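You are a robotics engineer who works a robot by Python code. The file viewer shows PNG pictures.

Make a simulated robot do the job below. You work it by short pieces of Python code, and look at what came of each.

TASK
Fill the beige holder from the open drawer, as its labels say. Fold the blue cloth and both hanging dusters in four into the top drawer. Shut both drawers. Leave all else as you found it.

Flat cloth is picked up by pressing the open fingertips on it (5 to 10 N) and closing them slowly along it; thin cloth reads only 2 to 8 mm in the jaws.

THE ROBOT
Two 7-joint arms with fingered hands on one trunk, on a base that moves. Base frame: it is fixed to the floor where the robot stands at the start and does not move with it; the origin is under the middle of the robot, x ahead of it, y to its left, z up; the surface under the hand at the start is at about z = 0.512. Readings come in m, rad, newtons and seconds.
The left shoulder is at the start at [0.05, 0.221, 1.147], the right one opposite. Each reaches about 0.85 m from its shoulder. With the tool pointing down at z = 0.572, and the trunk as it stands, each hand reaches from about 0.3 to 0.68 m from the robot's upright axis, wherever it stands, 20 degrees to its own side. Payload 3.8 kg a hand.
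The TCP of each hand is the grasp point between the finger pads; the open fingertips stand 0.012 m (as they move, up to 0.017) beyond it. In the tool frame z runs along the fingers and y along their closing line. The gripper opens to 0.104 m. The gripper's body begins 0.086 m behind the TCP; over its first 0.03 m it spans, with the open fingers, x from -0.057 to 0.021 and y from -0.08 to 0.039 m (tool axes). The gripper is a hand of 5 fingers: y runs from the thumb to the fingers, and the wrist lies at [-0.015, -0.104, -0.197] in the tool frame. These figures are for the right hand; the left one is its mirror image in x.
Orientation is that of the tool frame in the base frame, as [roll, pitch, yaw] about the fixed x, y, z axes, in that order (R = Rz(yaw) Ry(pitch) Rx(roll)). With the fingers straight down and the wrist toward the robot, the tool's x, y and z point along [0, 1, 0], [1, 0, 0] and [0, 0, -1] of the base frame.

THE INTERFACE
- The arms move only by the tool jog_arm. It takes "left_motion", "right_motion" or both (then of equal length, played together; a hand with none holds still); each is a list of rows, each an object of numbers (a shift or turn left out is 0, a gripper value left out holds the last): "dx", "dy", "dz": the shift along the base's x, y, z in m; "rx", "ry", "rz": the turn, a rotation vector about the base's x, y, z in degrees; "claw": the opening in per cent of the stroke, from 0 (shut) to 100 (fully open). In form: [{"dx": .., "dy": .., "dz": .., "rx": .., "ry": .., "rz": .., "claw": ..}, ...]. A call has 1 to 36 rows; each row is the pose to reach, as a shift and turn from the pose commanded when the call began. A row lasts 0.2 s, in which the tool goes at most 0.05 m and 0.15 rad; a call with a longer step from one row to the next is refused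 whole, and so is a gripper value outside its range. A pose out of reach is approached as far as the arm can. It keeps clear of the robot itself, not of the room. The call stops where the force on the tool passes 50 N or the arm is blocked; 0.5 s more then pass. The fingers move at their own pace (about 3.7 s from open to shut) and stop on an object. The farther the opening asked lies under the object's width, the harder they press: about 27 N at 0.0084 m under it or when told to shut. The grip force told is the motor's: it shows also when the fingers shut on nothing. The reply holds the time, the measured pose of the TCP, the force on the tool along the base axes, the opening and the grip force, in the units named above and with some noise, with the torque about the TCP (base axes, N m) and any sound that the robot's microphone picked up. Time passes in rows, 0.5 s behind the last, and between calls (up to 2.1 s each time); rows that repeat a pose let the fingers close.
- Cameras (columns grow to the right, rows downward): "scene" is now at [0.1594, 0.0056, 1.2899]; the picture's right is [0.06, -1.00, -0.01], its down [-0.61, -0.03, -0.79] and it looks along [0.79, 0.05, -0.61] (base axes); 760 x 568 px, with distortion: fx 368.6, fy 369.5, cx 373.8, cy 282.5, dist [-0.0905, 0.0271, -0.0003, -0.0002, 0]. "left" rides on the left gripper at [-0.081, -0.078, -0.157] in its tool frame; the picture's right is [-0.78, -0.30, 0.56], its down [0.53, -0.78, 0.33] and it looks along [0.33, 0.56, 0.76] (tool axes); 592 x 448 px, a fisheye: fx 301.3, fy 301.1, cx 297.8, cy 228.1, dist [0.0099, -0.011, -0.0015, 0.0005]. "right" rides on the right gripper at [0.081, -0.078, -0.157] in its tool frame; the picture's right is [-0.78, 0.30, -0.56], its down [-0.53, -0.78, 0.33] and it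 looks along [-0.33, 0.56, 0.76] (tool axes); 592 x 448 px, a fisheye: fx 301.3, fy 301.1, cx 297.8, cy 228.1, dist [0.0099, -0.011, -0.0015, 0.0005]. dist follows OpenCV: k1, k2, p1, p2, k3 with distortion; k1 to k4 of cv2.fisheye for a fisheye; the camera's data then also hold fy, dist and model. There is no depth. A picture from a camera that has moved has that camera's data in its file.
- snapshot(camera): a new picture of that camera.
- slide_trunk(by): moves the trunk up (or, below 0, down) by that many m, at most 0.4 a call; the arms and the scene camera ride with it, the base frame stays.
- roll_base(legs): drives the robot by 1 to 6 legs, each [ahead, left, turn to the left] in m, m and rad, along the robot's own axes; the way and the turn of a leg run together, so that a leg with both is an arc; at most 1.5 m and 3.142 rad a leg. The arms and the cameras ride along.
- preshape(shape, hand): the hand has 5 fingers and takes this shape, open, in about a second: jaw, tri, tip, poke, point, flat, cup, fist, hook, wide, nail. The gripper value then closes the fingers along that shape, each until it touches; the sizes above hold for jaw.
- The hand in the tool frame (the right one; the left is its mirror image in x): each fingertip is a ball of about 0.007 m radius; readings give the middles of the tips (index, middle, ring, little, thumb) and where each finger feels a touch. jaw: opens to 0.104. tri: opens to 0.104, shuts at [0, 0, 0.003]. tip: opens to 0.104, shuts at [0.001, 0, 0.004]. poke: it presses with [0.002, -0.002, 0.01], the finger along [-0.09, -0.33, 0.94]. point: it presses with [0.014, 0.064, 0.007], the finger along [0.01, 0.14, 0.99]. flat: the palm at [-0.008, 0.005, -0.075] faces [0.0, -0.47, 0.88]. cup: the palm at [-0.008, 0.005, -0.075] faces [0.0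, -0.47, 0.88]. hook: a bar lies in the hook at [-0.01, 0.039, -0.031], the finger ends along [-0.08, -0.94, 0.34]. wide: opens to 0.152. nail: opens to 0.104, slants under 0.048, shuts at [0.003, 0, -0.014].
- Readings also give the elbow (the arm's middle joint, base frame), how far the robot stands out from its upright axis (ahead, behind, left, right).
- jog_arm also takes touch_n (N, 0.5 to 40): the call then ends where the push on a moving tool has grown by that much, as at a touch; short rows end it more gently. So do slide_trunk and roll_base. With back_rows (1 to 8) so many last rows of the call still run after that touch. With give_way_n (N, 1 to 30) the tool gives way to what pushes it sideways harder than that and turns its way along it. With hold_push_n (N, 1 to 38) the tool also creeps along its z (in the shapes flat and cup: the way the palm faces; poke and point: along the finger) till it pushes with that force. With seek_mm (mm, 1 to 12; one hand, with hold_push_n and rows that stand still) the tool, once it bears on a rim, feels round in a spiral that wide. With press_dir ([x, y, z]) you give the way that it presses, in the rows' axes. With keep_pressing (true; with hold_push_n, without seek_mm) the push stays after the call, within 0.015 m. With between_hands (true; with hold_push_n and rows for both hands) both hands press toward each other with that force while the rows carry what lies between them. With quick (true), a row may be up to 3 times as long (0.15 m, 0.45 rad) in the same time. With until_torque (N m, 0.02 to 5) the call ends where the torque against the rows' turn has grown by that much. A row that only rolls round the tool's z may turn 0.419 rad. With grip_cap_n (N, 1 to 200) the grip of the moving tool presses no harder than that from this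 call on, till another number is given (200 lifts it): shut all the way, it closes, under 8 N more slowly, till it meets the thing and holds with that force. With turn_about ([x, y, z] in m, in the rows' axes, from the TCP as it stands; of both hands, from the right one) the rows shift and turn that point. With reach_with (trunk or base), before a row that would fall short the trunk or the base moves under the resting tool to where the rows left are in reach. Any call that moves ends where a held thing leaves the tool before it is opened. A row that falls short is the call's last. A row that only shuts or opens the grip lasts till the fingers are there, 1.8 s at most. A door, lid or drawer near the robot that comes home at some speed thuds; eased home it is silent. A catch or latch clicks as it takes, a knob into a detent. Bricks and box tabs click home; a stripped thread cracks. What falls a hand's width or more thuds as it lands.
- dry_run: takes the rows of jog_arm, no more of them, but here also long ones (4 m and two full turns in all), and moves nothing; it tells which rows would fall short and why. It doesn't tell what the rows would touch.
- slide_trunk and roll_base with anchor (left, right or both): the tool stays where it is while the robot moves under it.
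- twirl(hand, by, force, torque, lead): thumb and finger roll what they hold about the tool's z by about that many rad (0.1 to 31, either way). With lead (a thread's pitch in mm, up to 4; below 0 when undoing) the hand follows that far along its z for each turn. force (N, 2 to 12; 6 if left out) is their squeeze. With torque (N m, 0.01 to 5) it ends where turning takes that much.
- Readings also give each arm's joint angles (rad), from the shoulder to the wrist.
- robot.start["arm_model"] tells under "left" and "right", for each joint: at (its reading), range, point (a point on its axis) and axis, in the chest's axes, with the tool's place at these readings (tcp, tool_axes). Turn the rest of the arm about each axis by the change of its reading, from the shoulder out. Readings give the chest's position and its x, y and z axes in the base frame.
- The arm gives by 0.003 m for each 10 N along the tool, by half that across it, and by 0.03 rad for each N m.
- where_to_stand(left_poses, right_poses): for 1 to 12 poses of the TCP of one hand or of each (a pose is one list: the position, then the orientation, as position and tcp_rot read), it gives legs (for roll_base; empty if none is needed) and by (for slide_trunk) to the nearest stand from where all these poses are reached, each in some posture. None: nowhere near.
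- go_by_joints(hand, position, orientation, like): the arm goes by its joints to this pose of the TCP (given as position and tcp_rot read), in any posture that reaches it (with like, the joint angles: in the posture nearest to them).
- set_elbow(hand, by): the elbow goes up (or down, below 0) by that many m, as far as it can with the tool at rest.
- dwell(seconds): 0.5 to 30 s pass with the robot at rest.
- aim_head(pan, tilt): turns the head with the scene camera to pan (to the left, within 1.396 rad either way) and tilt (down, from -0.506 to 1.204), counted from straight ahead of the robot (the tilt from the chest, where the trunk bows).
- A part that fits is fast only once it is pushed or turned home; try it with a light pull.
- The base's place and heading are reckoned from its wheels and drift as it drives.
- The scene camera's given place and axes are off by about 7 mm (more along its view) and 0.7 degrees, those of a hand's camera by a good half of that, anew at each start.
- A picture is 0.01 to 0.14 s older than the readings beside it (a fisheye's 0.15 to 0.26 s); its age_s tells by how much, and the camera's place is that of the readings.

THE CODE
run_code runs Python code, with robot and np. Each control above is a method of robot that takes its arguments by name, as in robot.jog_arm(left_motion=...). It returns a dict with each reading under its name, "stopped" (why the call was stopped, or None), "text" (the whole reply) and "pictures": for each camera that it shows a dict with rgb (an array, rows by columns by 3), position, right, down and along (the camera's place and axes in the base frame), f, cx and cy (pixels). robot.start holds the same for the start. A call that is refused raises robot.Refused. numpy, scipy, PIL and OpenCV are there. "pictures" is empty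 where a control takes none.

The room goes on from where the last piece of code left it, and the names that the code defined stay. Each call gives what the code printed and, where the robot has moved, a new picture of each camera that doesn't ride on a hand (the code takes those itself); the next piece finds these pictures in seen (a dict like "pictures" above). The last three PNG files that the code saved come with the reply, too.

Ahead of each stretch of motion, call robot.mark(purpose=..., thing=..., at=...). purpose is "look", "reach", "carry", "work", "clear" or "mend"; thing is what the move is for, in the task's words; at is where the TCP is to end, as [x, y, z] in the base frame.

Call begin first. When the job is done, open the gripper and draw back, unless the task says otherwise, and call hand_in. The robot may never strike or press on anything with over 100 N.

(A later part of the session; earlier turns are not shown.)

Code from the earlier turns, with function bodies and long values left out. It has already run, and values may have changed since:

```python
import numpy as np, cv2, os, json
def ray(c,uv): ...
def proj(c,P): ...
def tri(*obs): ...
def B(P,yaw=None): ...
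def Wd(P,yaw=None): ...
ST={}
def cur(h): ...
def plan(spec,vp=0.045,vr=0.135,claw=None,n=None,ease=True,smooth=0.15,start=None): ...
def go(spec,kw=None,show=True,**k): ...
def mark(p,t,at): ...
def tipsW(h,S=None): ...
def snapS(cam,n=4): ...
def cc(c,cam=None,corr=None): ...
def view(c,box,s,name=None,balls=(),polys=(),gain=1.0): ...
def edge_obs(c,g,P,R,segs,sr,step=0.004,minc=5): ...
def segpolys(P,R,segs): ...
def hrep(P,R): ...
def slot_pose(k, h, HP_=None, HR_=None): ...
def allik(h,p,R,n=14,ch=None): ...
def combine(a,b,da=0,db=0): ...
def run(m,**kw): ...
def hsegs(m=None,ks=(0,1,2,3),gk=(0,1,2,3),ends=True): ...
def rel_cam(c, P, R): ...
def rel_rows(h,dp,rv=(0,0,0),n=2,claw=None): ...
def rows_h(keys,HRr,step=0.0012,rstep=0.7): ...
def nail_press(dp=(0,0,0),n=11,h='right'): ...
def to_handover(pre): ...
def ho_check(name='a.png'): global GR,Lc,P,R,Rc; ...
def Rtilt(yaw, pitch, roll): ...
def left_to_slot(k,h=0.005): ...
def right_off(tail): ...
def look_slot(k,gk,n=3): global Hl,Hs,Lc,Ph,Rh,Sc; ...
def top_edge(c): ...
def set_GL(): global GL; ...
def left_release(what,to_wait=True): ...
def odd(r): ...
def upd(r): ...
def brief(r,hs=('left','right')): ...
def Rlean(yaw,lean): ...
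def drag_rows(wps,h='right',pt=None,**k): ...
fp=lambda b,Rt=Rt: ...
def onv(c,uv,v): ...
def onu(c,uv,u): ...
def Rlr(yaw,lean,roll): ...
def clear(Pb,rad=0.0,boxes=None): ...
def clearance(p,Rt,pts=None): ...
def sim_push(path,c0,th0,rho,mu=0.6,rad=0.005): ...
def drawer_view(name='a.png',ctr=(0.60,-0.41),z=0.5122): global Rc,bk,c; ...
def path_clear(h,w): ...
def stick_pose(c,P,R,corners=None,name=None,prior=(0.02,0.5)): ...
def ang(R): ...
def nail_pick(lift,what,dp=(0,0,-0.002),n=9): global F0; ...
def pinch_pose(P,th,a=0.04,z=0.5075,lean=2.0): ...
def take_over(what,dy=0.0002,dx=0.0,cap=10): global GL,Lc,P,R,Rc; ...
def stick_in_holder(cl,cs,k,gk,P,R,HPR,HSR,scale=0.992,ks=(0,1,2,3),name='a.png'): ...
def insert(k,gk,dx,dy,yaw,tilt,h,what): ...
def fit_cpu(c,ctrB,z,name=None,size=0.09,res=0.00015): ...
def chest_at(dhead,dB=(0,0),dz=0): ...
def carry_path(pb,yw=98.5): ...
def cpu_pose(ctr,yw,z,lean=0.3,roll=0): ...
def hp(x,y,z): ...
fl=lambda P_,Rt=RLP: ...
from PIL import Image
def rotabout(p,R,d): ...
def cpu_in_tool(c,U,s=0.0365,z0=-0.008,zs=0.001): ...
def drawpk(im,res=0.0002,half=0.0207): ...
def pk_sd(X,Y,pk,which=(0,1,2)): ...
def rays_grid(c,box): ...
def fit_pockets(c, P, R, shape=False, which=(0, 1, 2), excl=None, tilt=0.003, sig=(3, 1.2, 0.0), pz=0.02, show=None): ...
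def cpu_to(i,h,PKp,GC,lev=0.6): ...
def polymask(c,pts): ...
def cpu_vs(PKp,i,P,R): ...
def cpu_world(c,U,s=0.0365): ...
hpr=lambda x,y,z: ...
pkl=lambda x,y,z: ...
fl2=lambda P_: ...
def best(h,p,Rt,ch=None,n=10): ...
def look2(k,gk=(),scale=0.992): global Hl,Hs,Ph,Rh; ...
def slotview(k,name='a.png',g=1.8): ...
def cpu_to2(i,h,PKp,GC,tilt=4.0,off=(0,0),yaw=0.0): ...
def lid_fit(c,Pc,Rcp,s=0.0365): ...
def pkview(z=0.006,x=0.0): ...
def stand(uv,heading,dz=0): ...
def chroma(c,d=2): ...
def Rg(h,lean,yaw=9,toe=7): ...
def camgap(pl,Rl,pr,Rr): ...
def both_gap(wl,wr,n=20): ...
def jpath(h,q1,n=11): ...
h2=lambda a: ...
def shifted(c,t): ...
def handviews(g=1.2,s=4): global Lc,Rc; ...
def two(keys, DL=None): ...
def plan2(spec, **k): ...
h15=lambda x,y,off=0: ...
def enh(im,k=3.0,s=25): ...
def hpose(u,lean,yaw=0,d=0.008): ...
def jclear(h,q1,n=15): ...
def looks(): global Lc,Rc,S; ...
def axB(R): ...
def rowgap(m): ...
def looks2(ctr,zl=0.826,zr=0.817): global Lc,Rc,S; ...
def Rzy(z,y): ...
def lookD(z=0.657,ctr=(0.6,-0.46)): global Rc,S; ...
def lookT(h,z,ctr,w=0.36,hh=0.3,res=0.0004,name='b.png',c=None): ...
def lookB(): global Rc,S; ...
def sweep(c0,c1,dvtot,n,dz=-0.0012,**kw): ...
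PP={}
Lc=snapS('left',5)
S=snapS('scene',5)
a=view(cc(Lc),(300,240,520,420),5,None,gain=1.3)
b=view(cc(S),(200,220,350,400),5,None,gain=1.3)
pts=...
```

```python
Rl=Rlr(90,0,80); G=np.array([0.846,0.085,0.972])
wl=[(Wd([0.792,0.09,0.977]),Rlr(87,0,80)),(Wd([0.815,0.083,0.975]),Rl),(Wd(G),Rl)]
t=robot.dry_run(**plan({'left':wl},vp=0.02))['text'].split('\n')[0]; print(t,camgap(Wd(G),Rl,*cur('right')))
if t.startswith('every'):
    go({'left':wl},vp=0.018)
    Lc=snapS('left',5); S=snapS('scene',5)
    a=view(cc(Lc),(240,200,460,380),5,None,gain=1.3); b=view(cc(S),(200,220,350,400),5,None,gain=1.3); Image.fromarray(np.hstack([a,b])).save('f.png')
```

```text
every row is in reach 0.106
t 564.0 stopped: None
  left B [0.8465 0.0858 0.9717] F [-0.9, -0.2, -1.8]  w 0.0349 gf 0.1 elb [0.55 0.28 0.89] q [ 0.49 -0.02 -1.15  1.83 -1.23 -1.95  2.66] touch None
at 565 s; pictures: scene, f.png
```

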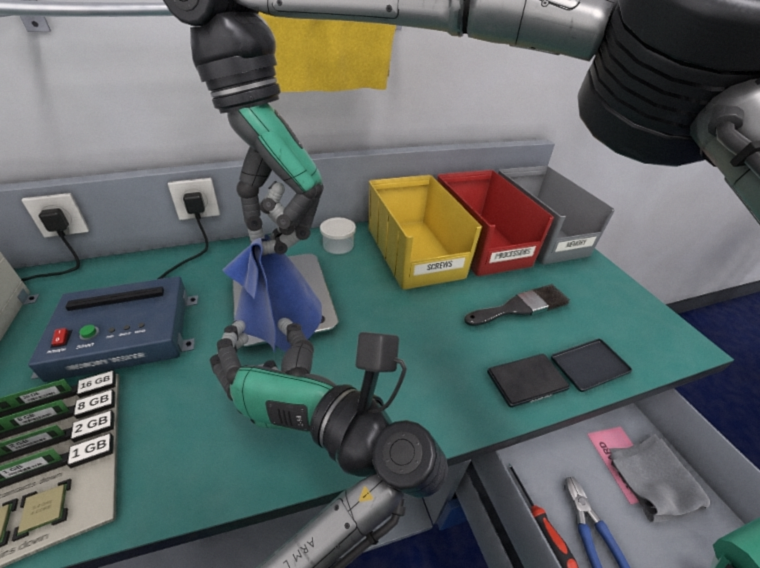

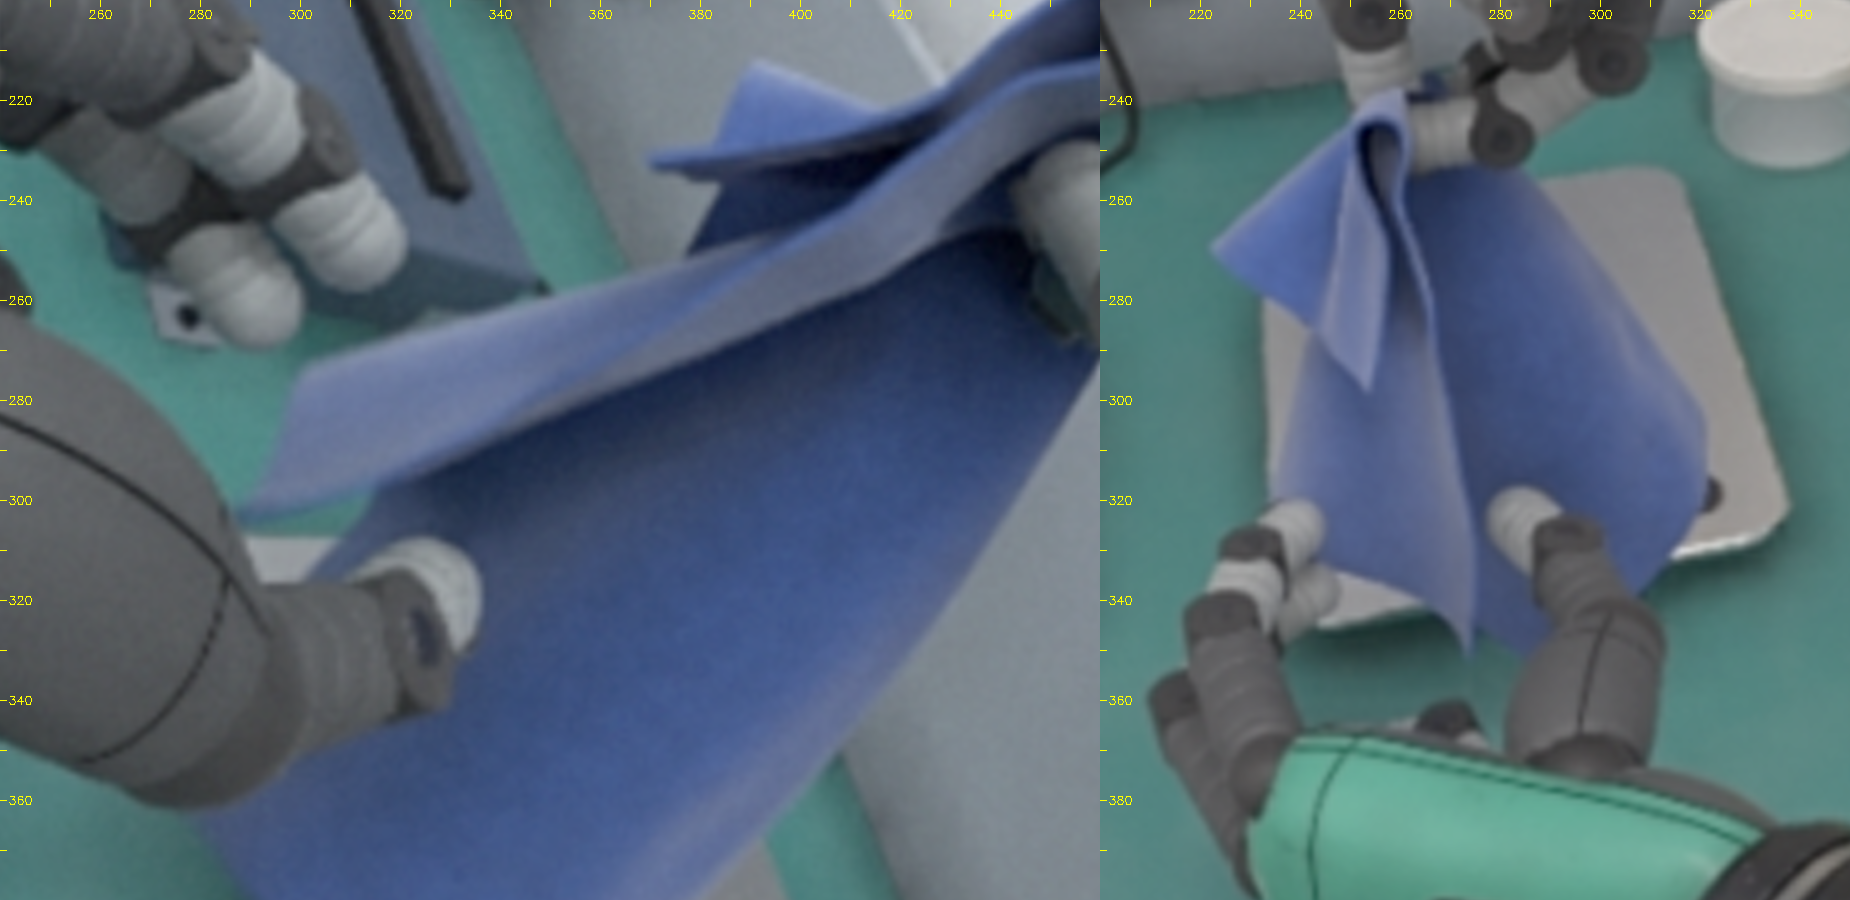

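```python
rows=[dict(dz=0.007,claw=20.0),dict(dz=0.007,claw=0.0),dict(dz=0.007,claw=0.0),dict(dz=0.007,claw=0.0)]
r=upd(robot.jog_arm(left_motion=rows,grip_cap_n=14)); brief(r,('left',)); print(ST['left_fingertips'])
Lc=snapS('left',5); S=snapS('scene',5)
a=view(cc(Lc),(240,200,460,380),5,None,gain=1.3); b=view(cc(S),(200,220,350,400),5,None,gain=1.3); Image.fromarray(np.hstack([a,b])).save('f.png')
```

```text
t 568.3 stopped: None
  left B [0.8465 0.0855 0.9783] F [-0.6, 0.0, -1.5] [-0.49, -0.27, -1.8] w 0.0 gf 14.1 elb [0.55 0.27 0.89] q [ 0.49 -0.03 -1.14  1.84 -1.23 -1.95  2.64] touch None
[[-0.0082, 0.0024, 0.004], [0.0074, 0.001, 0.0054], [0.0252, -0.0057, -0.0646], [0.0361, -0.0067, -0.069], [0.0013, -0.0091, 0.004]]
at 571 s; pictures: scene, f.png
```

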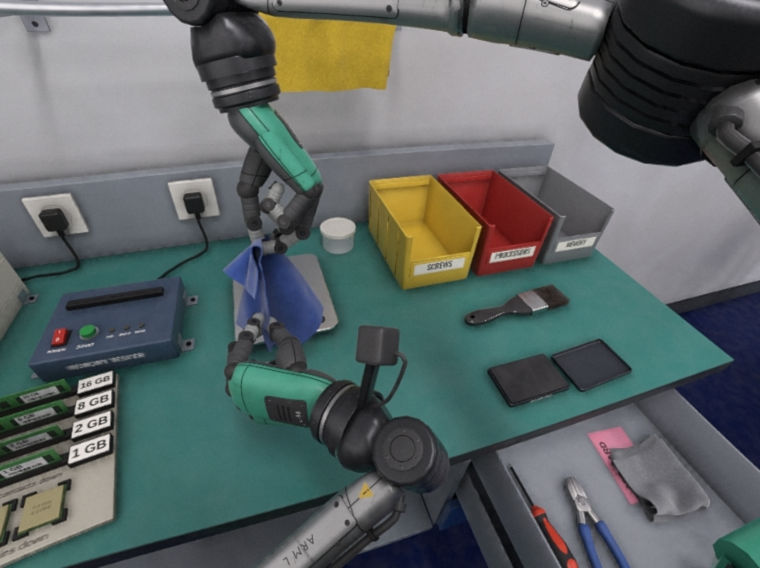

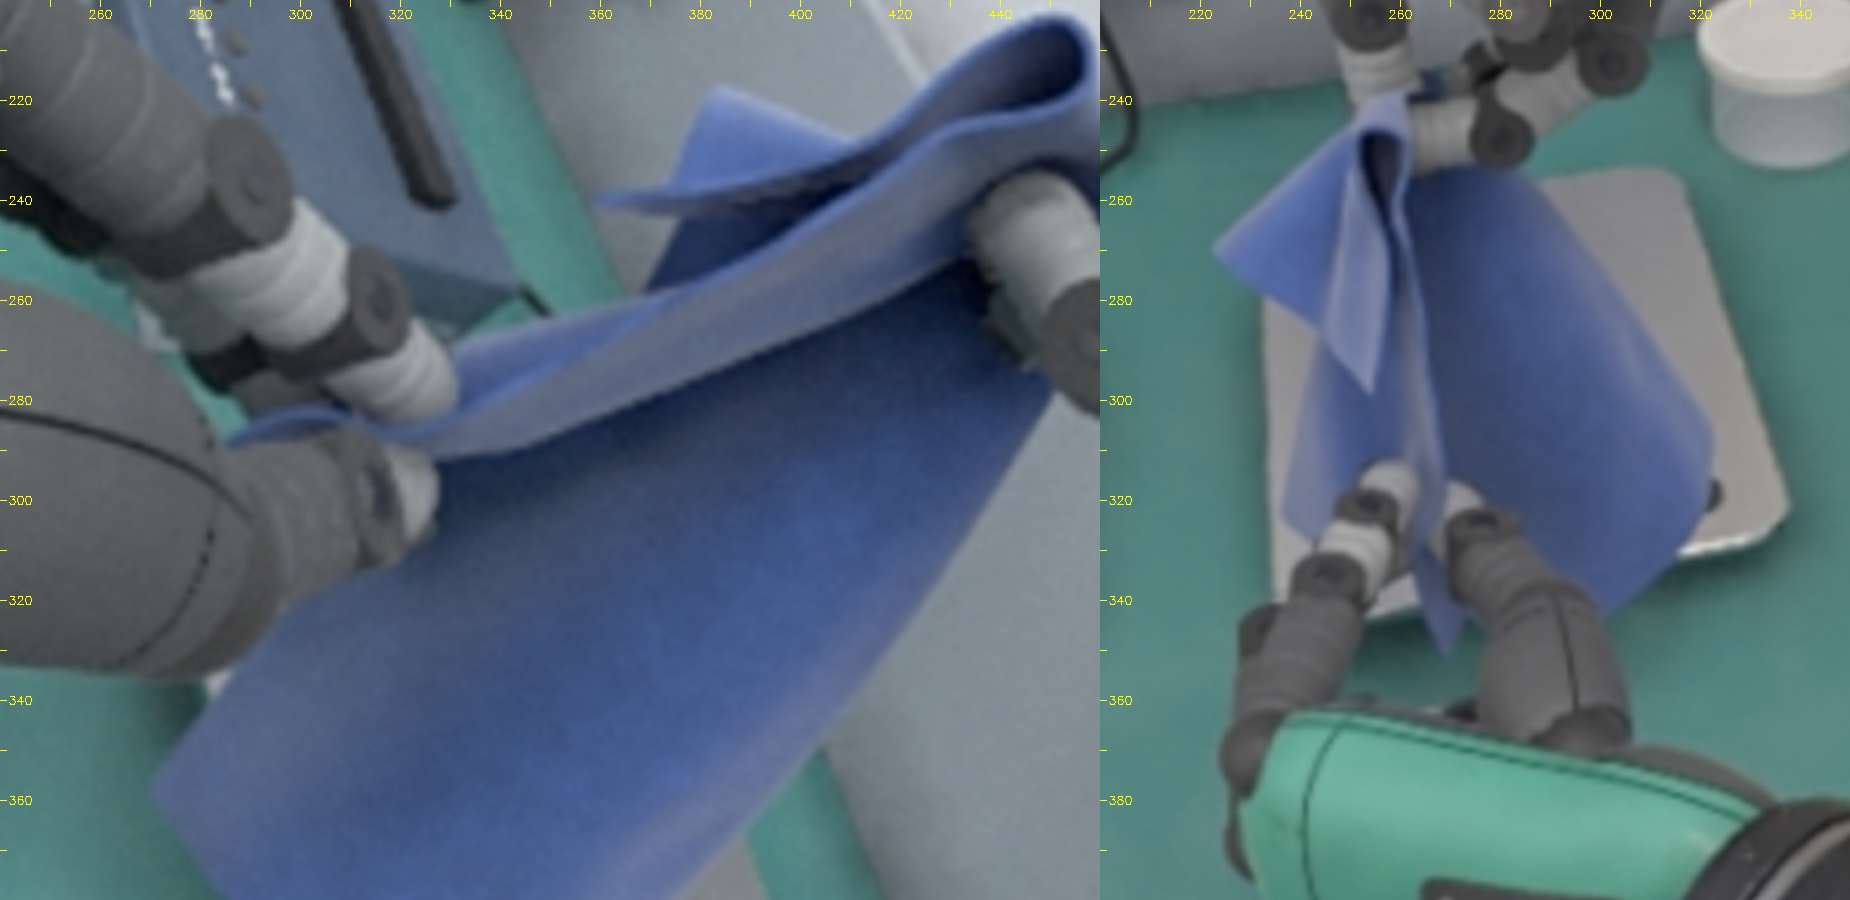

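```python
wr=[(Wd([0.90,0.04,1.10]),Rlr(-92,-22,10)),(Wd([0.88,-0.10,1.07]),Rlr(-45,-8,-15)),(Wd([0.85,-0.17,0.96]),Rlr(3,8,-55))]
wl=[(Wd([0.85,0.085,1.0]),Rlr(60,0,62)),(Wd([0.85,0.07,1.075]),Rlr(0,0,30))]
m=combine(plan({'left':wl},vp=0.025,vr=0.12),plan({'right':wr},claw={'right':36}),da=6)
t=robot.dry_run(**m)['text'].split('\n')[0]; print(len(m['left_motion']),t,rowgap(m))
if t.startswith('every'):
    mark('clear','blue cloth',wr[-1][0])
    r=upd(robot.jog_arm(right_motion=[dict(claw=26.0)])); brief(r,('right',))
    mark('reach','blue cloth',Wd([0.85,0.0,0.90]))
    run(m); looks2(None); view(cc(S),(150,170,450,450),4,'d.png',gain=1.25)
```

```text
23 every row is in reach [0.123, 0.135, 0.132, 0.124, 0.123, 0.129, 0.147, 0.157, 0.164, 0.162, 0.161, 0.175, 0.2, 0.224, 0.244, 0.262, 0.273, 0.277, 0.281, 0.286, 0.29, 0.294, 0.295]
t 572.5 stopped: None
  right B [0.8896 0.0697 1.0597] F [0.0, 0.0, 0.4] [-0.1, -0.01, 0.21] w 0.0283 gf 0.1 elb [ 0.7  -0.18  1.27] q [ 2.13  0.26 -1.83  1.25  2.06 -1.81  2.54] touch None
t 577.7 stopped: None
  left B [0.8496 0.0703 1.0758] F [-0.2, -0.6, -0.6]  w 0.0 gf 14.6 elb [0.66 0.37 0.98] q [ 0.96  0.26 -0.55  2.15  0.64 -1.81  1.16] touch None
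  right B [ 0.8502 -0.17    0.9604] F [-1.0, 0.0, -0.1]  w 0.0384 gf 0.0 elb [ 0.44 -0.43  1.13] q [ 2.18  1.68 -2.34  1.98  2.62 -0.49 -0.3 ] touch None
at 582 s; pictures: scene, a.png, d.png
```

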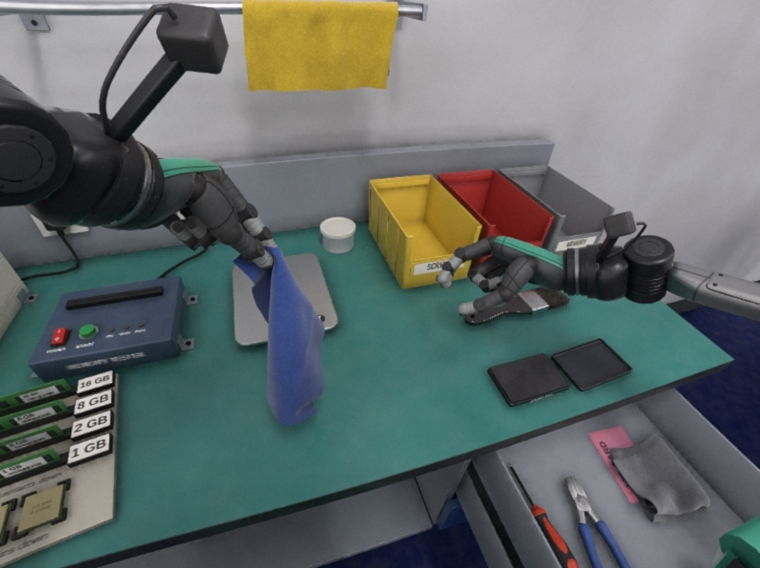

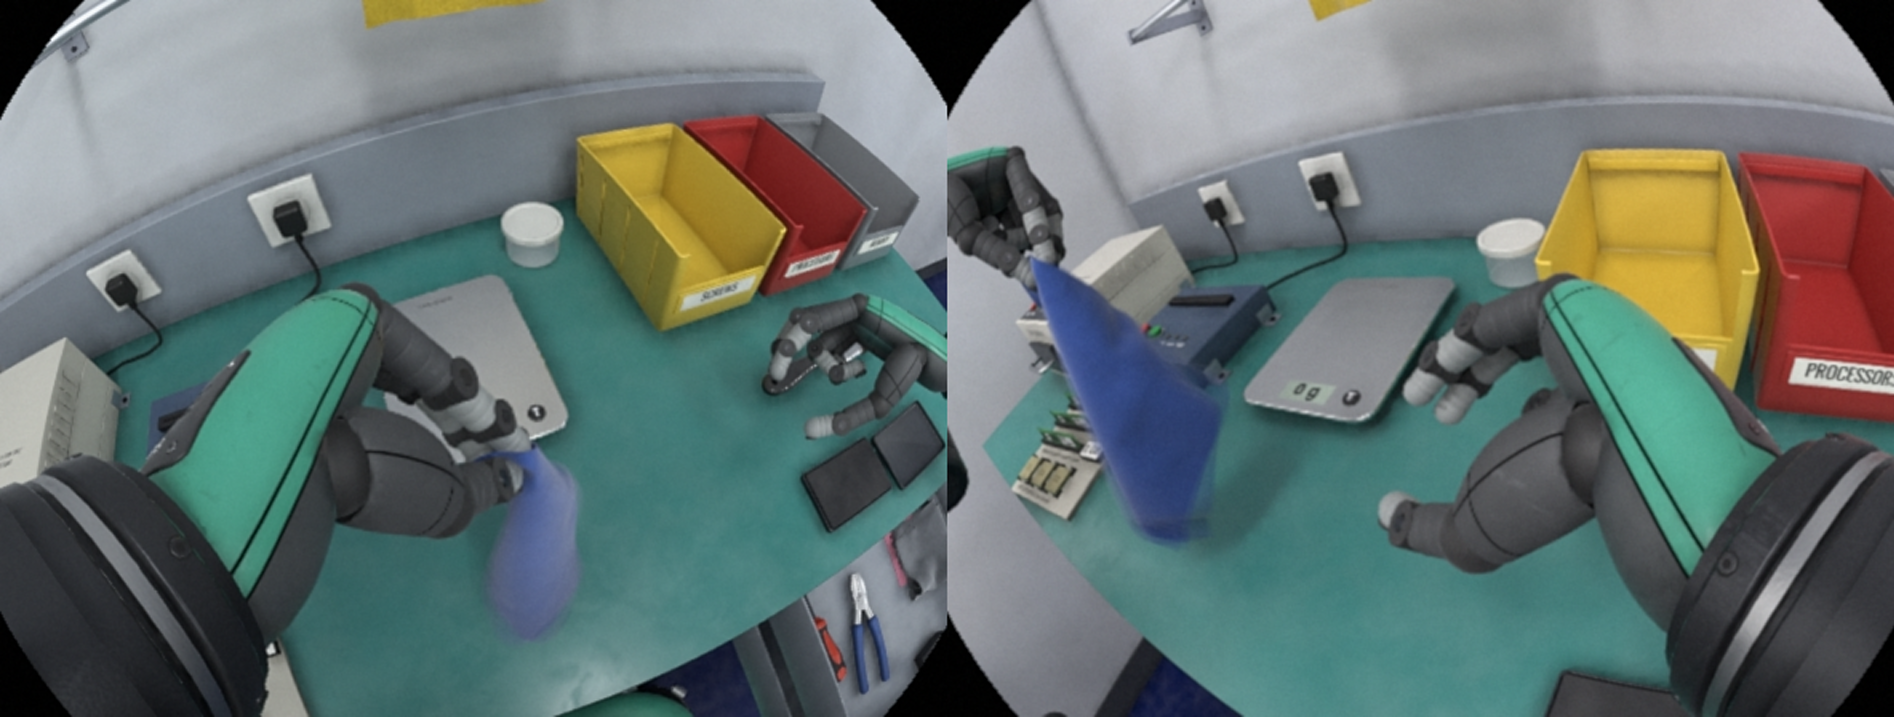

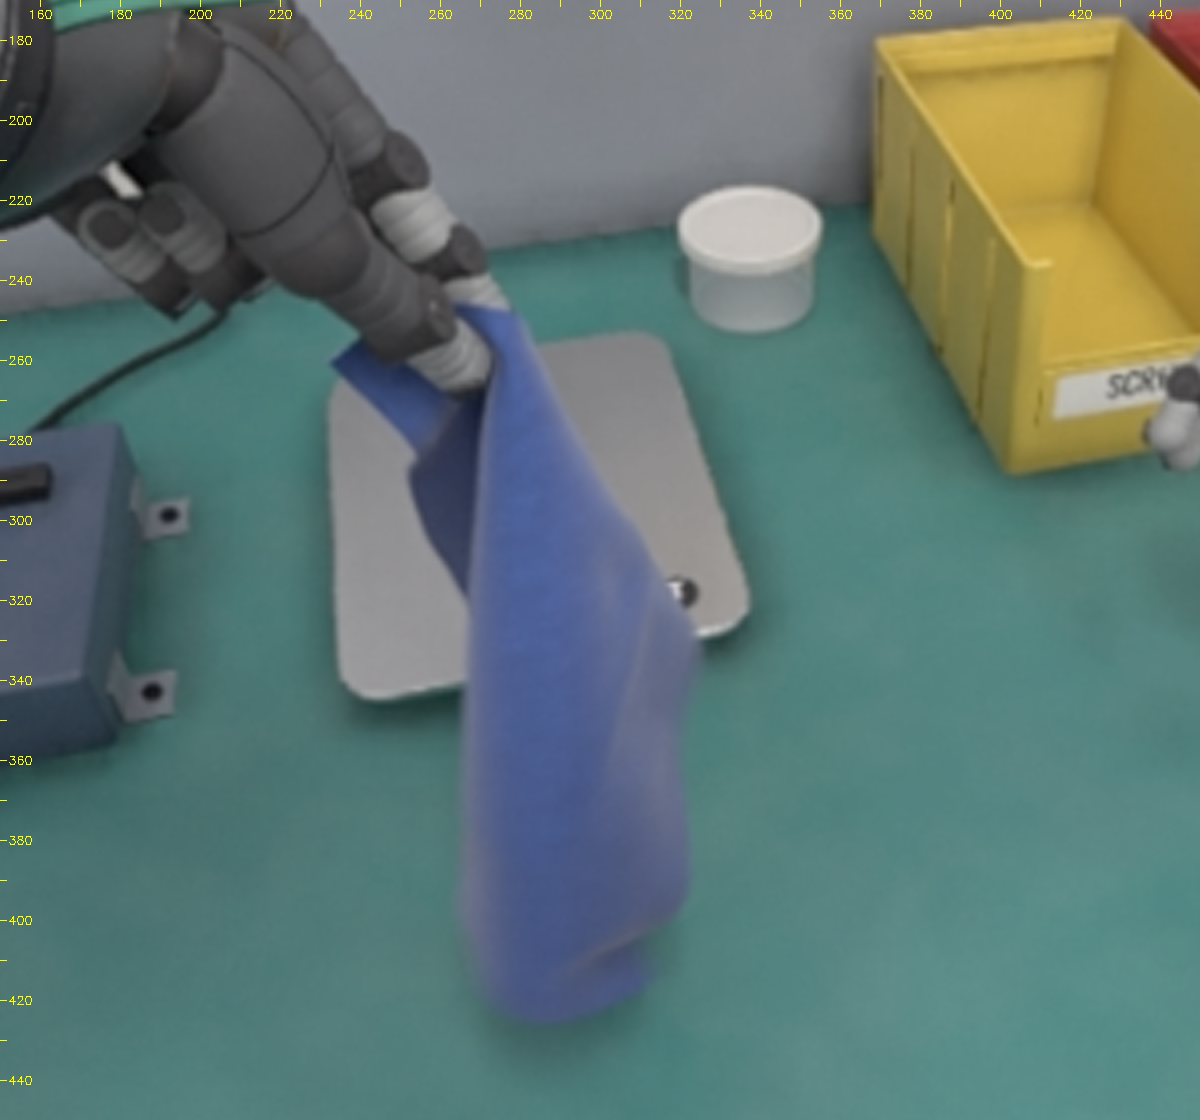

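```python
Lc=snapS('left',2); S=snapS('scene',3); Rc=snapS('right',2)
a=view(cc(S),(220,230,350,440),5,None,gain=1.5); b=view(cc(Rc),(30,150,200,360),5,None,gain=1.6); c=view(cc(Lc),(280,240,390,450),5,None,gain=1.4)
Image.fromarray(np.hstack([a,b,c])).save('g.png')
```

```text
at 586 s; pictures: none, as the robot has not moved
```

View /workdir/runs/start0/g.png

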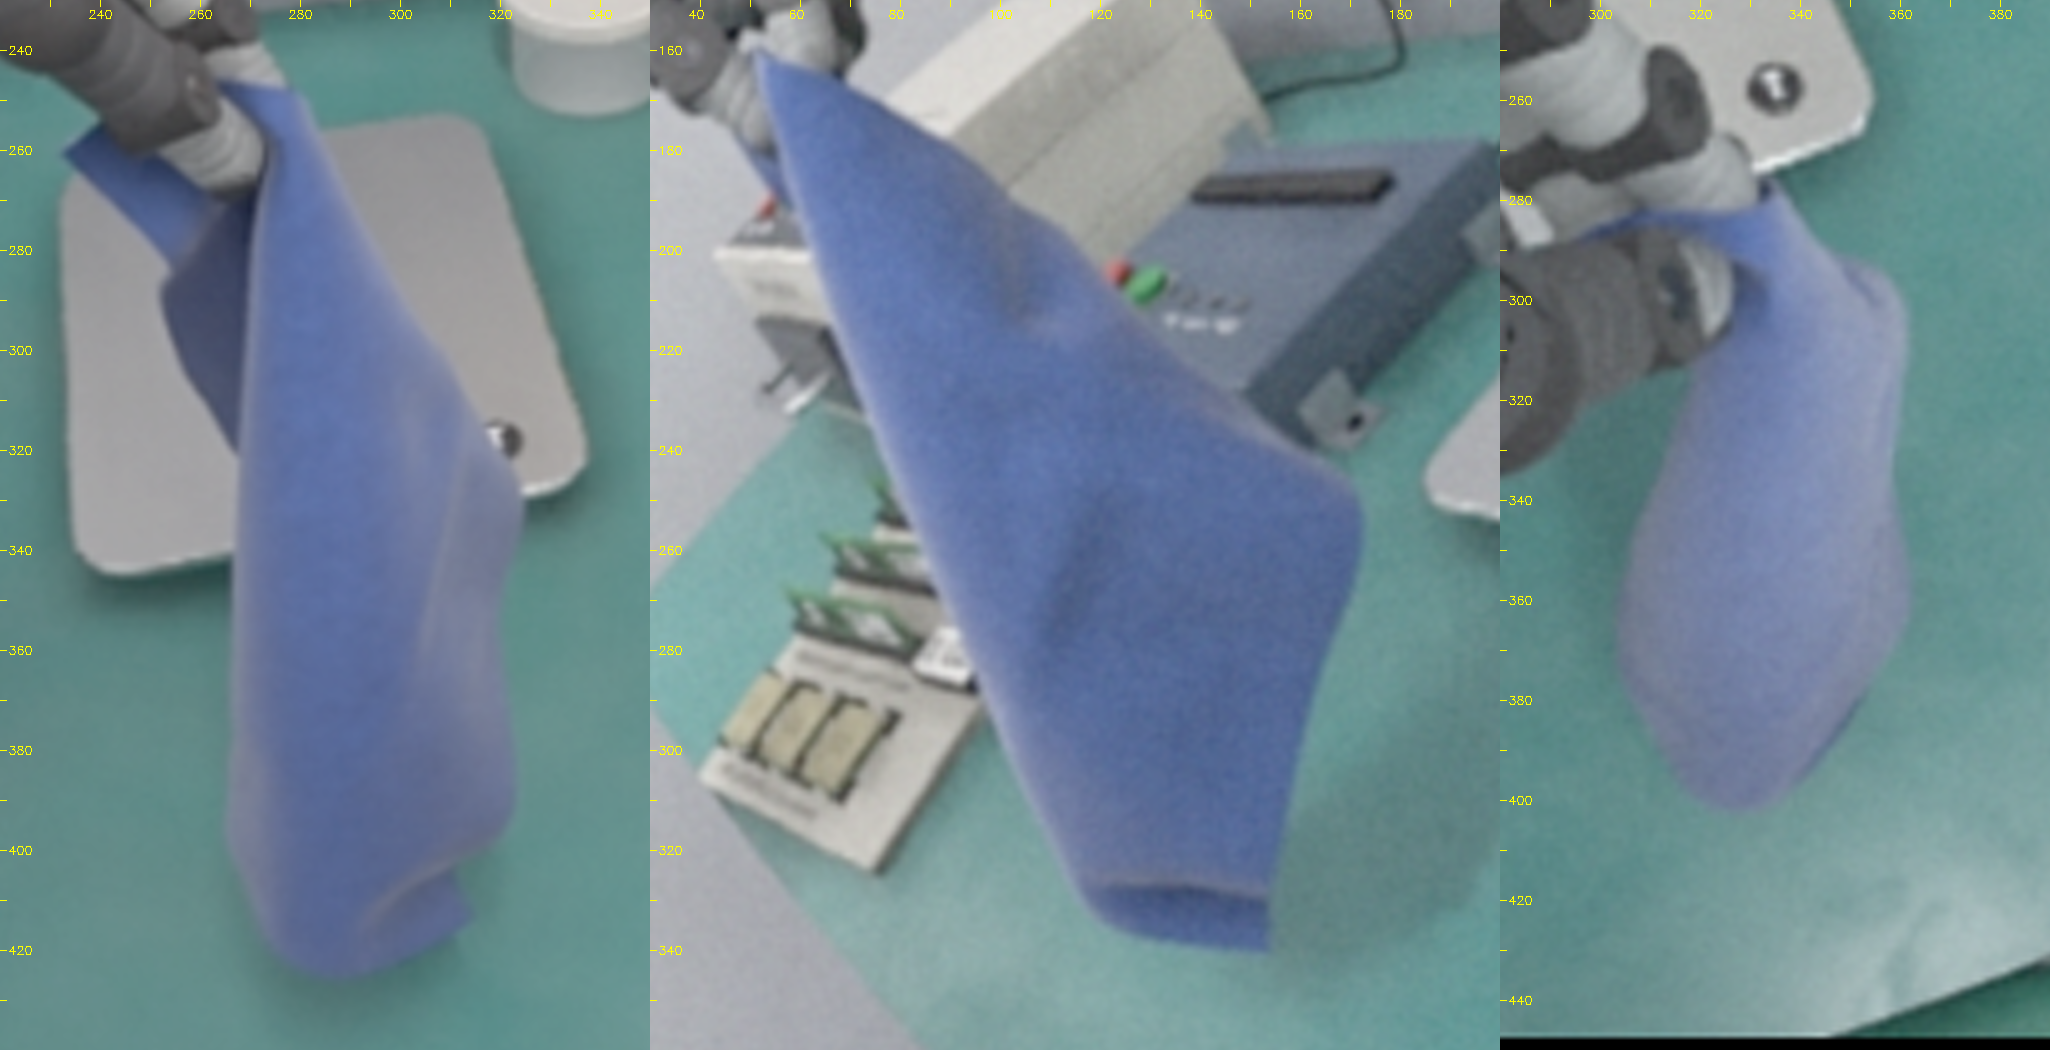

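```python
Lc=snapS('left',2); S=snapS('scene',3); Rc=snapS('right',2)
pts={'bend':[(S,(325,330)),(Rc,(172,253))],'bot1':[(S,(314,413)),(Rc,(154,340))],'bot2':[(S,(322,392)),(Rc,(154,327))],'botL':[(S,(280,422)),(Rc,(120,333))],'edge':[(S,(305,300)),(Rc,(112,196))]}
for k,o in pts.items():
    P,e=tri(*[(cc(c),p) for c,p in o]); PP[k]=P; print(k,B(P).round(3),e,round(np.linalg.norm(P-cur('left')[0]),3),proj(cc(Lc),P).round())
a=view(cc(Rc),(30,150,200,360),5,None,gain=1.6); Image.fromarray(enh(a)).save('d.png')
```

```text
bend [0.876 0.012 0.921] [0.0038, 0.0038] 0.167 [357. 303.]
bot1 [0.796 0.045 0.845] [0.0009, 0.0009] 0.238 [350. 382.]
bot2 [0.808 0.03  0.87 ] [0.0022, 0.0022] 0.214 [360. 368.]
botL [0.78  0.088 0.866] [0.0033, 0.0033] 0.222 [323. 404.]
edge [0.862 0.035 1.005] [0.0111, 0.0111] 0.08 [347. 293.]
at 590 s; pictures: d.png
```

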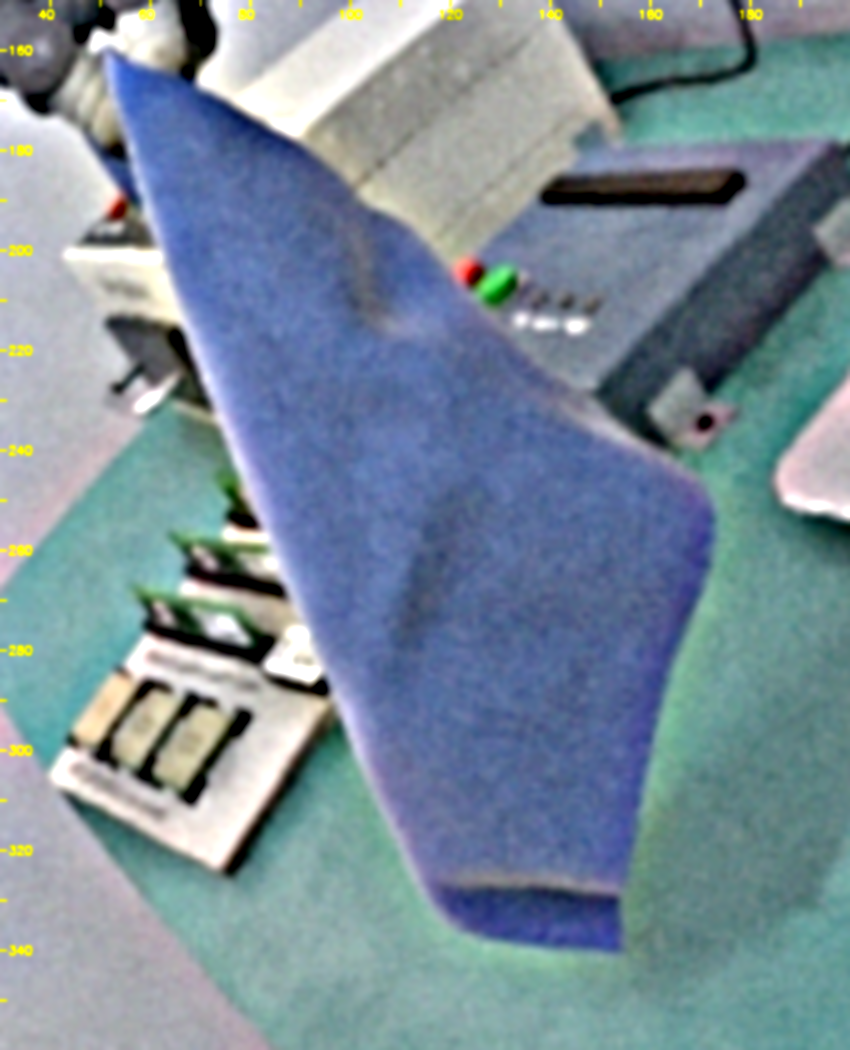

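```python
wl=[(Wd([0.86,0.085,1.078]),Rlr(-45,5,28))]
Rs=Rlr(20,5,-55); wr=[(Wd([0.865,-0.07,0.965]),Rs)]
m=plan({'left':wl,'right':wr},vp=0.02,vr=0.06)
t=robot.dry_run(**m)['text'].split('\n')[0]; print(len(m['left_motion']),t,min(rowgap(m)))
if t.startswith('every'):
    run(m)
```

```text
15 every row is in reach 0.234
t 595.8 stopped: None
  left B [0.8599 0.0845 1.0776] F [-0.1, -1.0, -0.1]  w 0.0 gf 14.0 elb [0.67 0.38 1.  ] q [ 1.01  0.27 -0.4   1.81  1.22 -1.66  0.3 ] touch None
  right B [ 0.8647 -0.0703  0.9648] F [-1.8, -0.7, 0.1]  w 0.0384 gf 0.0 elb [ 0.53 -0.41  1.15] q [ 1.66  1.33 -1.81  1.87  2.69 -0.57 -0.31] touch None
at 596 s; pictures: scene
```

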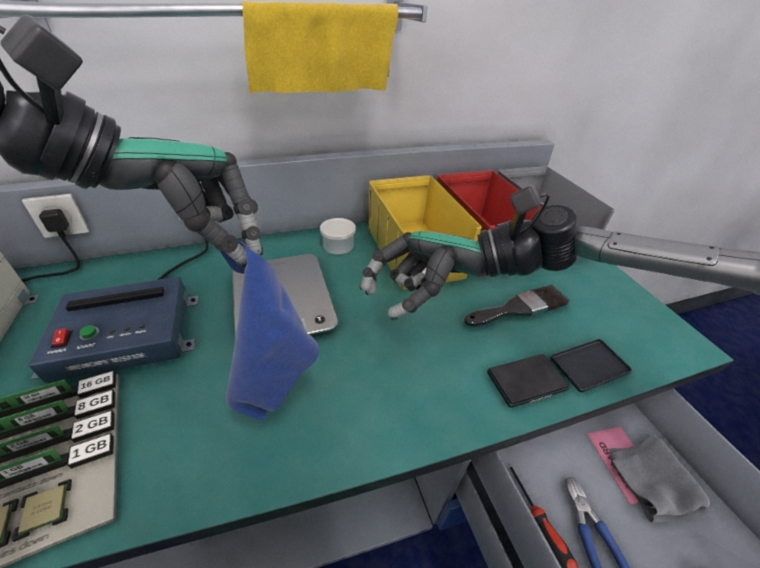

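```python
Lc=snapS('left',2); S=snapS('scene',3); Rc=snapS('right',2)
a=view(cc(S),(200,230,400,440),4,None,gain=1.5); b=view(cc(Rc),(110,150,340,360),4,None,gain=1.5)
Image.fromarray(np.hstack([a,b])).save('d.png'); view(cc(Lc),(270,200,480,420),4,'e.png',gain=1.4);
```

```text
at 600 s; pictures: d.png, e.png
```

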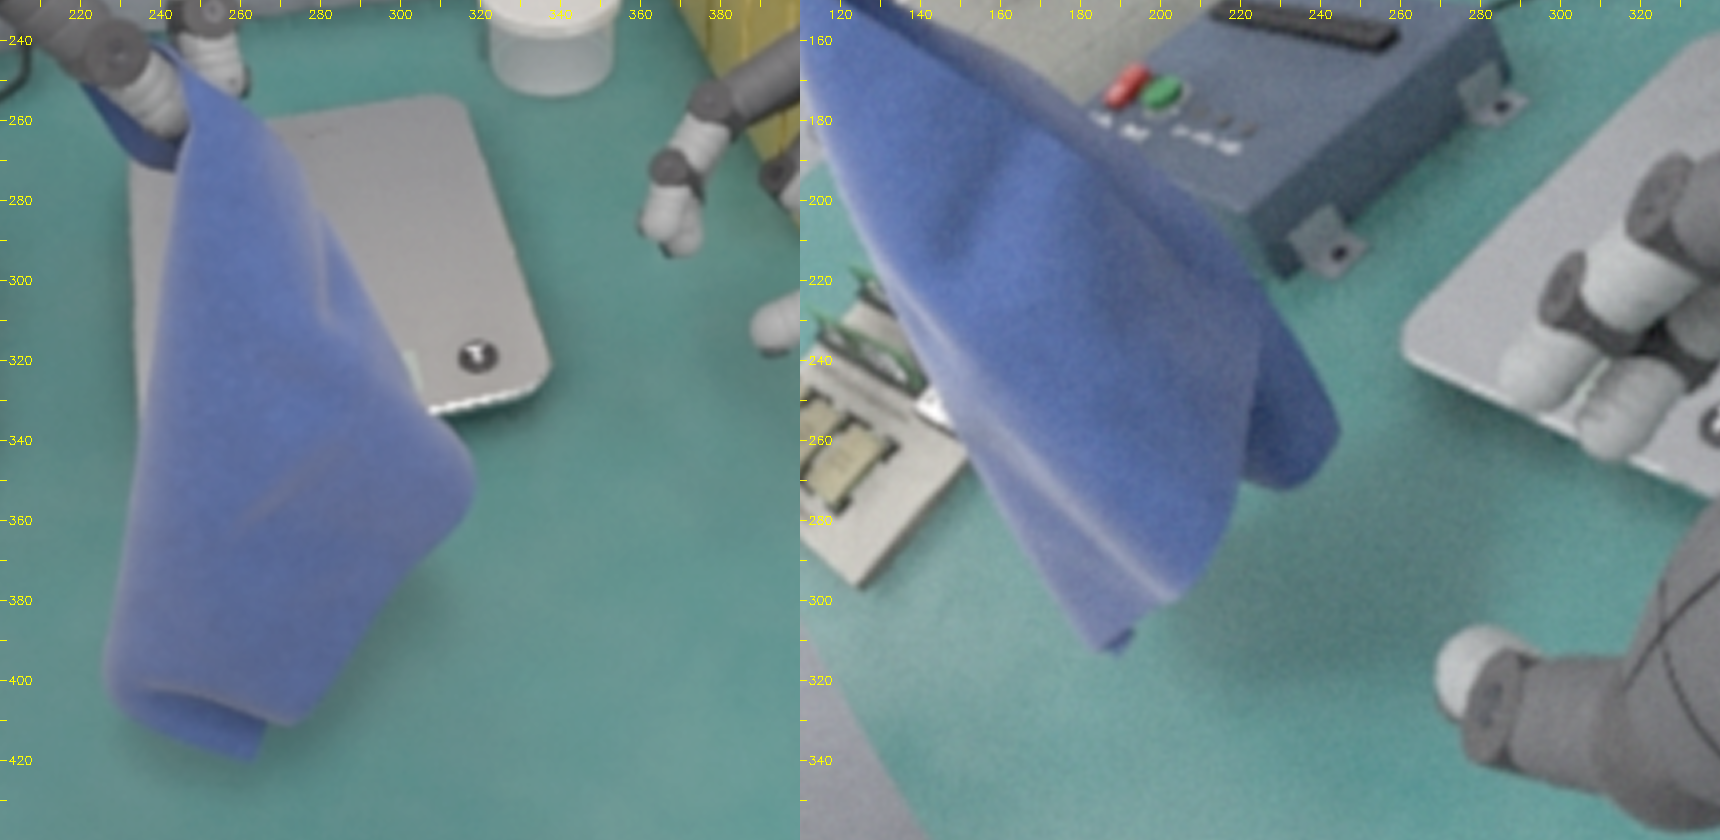

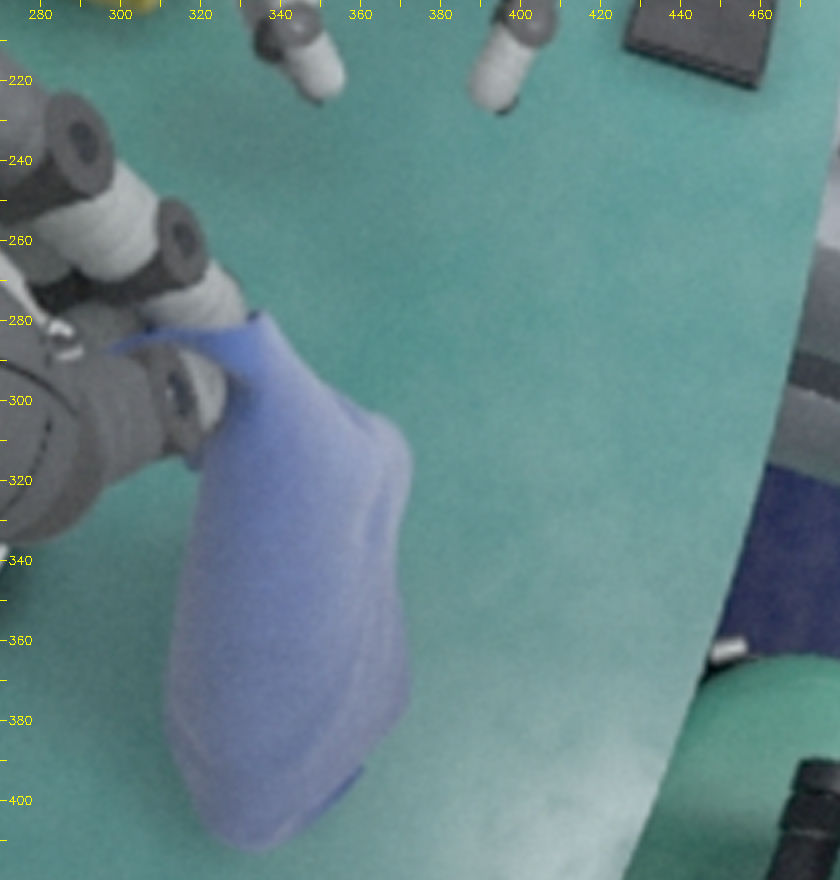

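```python
pts={'a':[(S,(319,350)),(Rc,(224,232))],'b':[(S,(319,350)),(Rc,(244,258))],'c':[(S,(319,350)),(Lc,(372,315))],'d':[(Rc,(224,232)),(Lc,(372,315))],'e':[(Rc,(244,258)),(Lc,(372,315))],'bot2':[(S,(274,411)),(Rc,(204,300))],'bot1':[(S,(263,420)),(Rc,(190,313))]}
for k,o in pts.items():
    P,e=tri(*[(cc(c),p) for c,p in o]); PP[k]=P; print(k,B(P).round(3),e,round(np.linalg.norm(P-cur('left')[0]),3),proj(cc(S),P).round(),proj(cc(Rc),P).round(),proj(cc(Lc),P).round())
Rc=snapS('right',8); im=view(cc(Rc),(150,160,270,330),7,None,gain=1.3).astype(float); g=im.sum(2); g=np.clip((g-np.percentile(g,8))*255/(np.percentile(g,60)-np.percentile(g,8)+20),0,255).astype(np.uint8)
Image.fromarray(g).save('d.png')
```

```text
a [0.86  0.031 0.937] [0.0255, 0.0255] 0.15 [312. 331.] [220. 260.] [347. 303.]
b [0.87  0.028 0.907] [0.0144, 0.0144] 0.18 [314. 341.] [243. 273.] [340. 308.]
c [0.83  0.029 0.932] [0.0023, 0.0023] 0.158 [318. 351.] [201. 287.] [372. 313.]
d [0.852 0.033 0.955] [0.0255, 0.0255] 0.134 [310. 327.] [204. 252.] [353. 301.]
e [0.853 0.022 0.925] [0.0237, 0.0237] 0.165 [320. 340.] [226. 276.] [355. 303.]
bot2 [0.824 0.1   0.845] [0.0081, 0.0081] 0.236 [271. 406.] [204. 306.] [350. 384.]
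bot1 [0.806 0.112 0.844] [0.0003, 0.0003] 0.242 [263. 420.] [190. 313.] [359. 398.]
at 604 s; pictures: d.png
```

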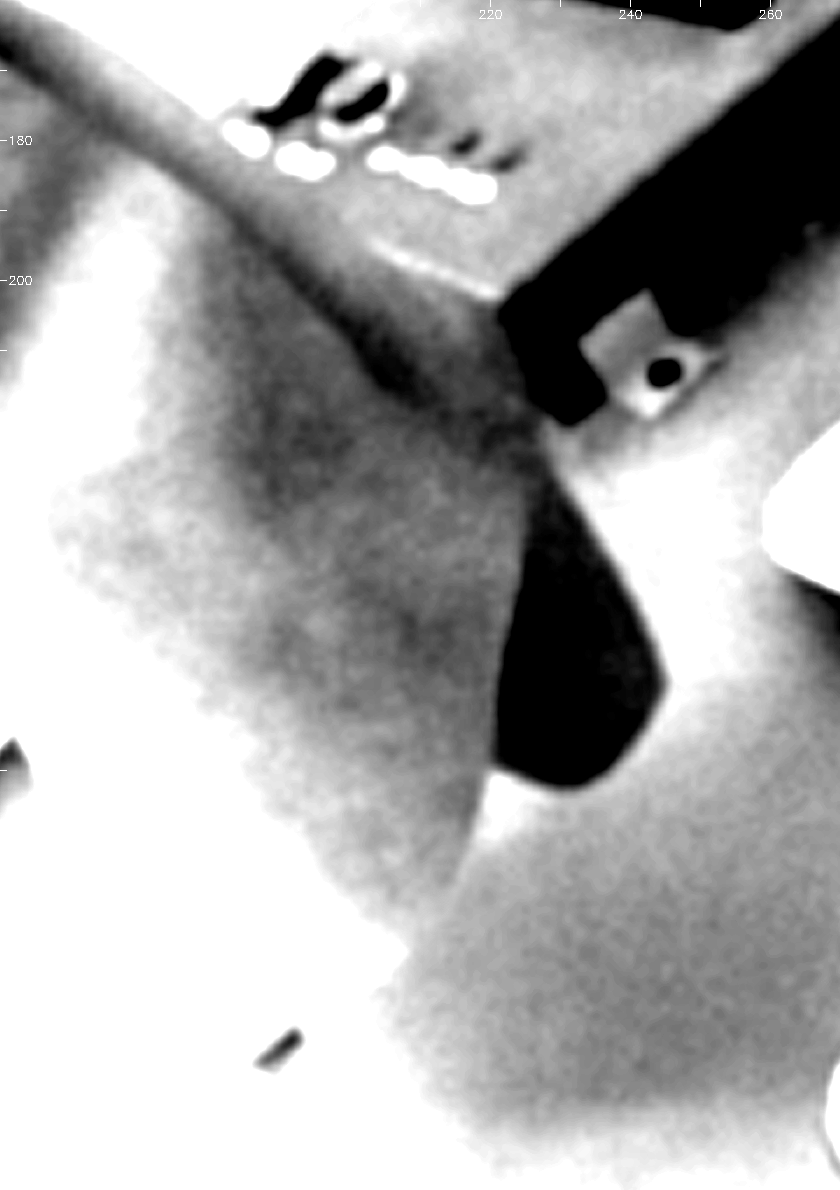

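```python
c=cc(Rc); pl=cur('left')[0]
for px in [(224,228),(222,250),(218,278),(204,300),(244,258)]:
    d=ray(c,px); print(px)
    for t in np.arange(0.24,0.40,0.02):
        P=c['position']+t*d; print('   ',round(t,2),B(P).round(3),round(np.linalg.norm(P-pl),3),proj(cc(S),P).round(),proj(cc(Lc),P).round())
```

```text
(224, 228)
    0.24 [0.871 0.008 0.976] 0.127 [326. 300.] [345. 266.]
    0.26 [0.877 0.023 0.965] 0.129 [314. 306.] [334. 281.]
    0.28 [0.882 0.039 0.954] 0.134 [302. 311.] [324. 296.]
    0.3 [0.888 0.054 0.942] 0.141 [290. 317.] [314. 310.]
    0.32 [0.893 0.07  0.931] 0.151 [279. 322.] [305. 324.]
    0.34 [0.899 0.085 0.92 ] 0.163 [268. 327.] [296. 336.]
    0.36 [0.904 0.101 0.908] 0.176 [258. 331.] [287. 349.]
    0.38 [0.91  0.116 0.897] 0.19 [248. 336.] [279. 360.]
    0.4 [0.915 0.132 0.886] 0.205 [238. 340.] [271. 371.]
(222, 250)
    0.24 [0.858 0.003 0.966] 0.138 [332. 313.] [357. 272.]
    0.26 [0.863 0.019 0.953] 0.141 [320. 319.] [348. 287.]
    0.28 [0.867 0.034 0.941] 0.146 [308. 326.] [339. 302.]
    0.3 [0.872 0.049 0.929] 0.154 [297. 332.] [331. 316.]
    0.32 [0.876 0.064 0.916] 0.163 [286. 338.] [322. 329.]
    0.34 [0.881 0.079 0.904] 0.175 [276. 343.] [314. 342.]
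    0.36 [0.885 0.094 0.892] 0.188 [266. 349.] [306. 354.]
    0.38 [0.89  0.109 0.88 ] 0.202 [256. 354.] [298. 365.]
    0.4 [0.894 0.125 0.867] 0.217 [247. 359.] [291. 376.]
(218, 278)
    0.24 [ 0.841 -0.002  0.953] 0.153 [340. 329.] [374. 278.]
    0.26 [0.844 0.012 0.94 ] 0.156 [328. 336.] [366. 293.]
    0.28 [0.847 0.027 0.927] 0.162 [317. 344.] [359. 308.]
    0.3 [0.85  0.041 0.914] 0.17 [306. 351.] [351. 322.]
    0.32 [0.853 0.056 0.9  ] 0.18 [296. 358.] [344. 335.]
    0.34 [0.856 0.071 0.887] 0.191 [286. 364.] [337. 348.]
    0.36 [0.859 0.085 0.874] 0.204 [276. 371.] [330. 360.]
    0.38 [0.862 0.1   0.86 ] 0.218 [267. 377.] [324. 371.]
    0.4 [0.864 0.115 0.847] 0.233 [257. 383.] [317. 382.]
(204, 300)
    0.24 [ 0.82  -0.003  0.949] 0.161 [345. 343.] [391. 285.]
    0.26 [0.822 0.011 0.935] 0.164 [333. 352.] [384. 301.]
    0.28 [0.823 0.026 0.922] 0.171 [322. 360.] [378. 316.]
    0.3 [0.824 0.04  0.908] 0.179 [311. 368.] [371. 330.]
    0.32 [0.826 0.055 0.895] 0.189 [300. 376.] [365. 344.]
    0.34 [0.827 0.069 0.881] 0.2 [290. 384.] [359. 357.]
    0.36 [0.828 0.084 0.867] 0.213 [280. 391.] [353. 369.]
    0.38 [0.83  0.098 0.854] 0.227 [271. 399.] [347. 381.]
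    0.4 [0.831 0.113 0.84 ] 0.241 [261. 406.] [341. 391.]
(244, 258)
    0.24 [ 0.866 -0.009  0.954] 0.155 [341. 313.] [355. 266.]
    0.26 [0.871 0.005 0.941] 0.159 [329. 320.] [347. 280.]
    0.28 [0.876 0.019 0.928] 0.164 [319. 326.] [338. 293.]
    0.3 [0.881 0.033 0.914] 0.172 [309. 332.] [330. 306.]
    0.32 [0.886 0.047 0.901] 0.182 [299. 337.] [322. 319.]
    0.34 [0.891 0.062 0.888] 0.194 [289. 343.] [314. 330.]
    0.36 [0.896 0.076 0.875] 0.206 [280. 348.] [307. 341.]
    0.38 [0.901 0.09  0.861] 0.22 [271. 353.] [300. 351.]
    0.4 [0.907 0.104 0.848] 0.235 [263. 358.] [293. 361.]
at 604 s; pictures: none, as the robot has not moved
```

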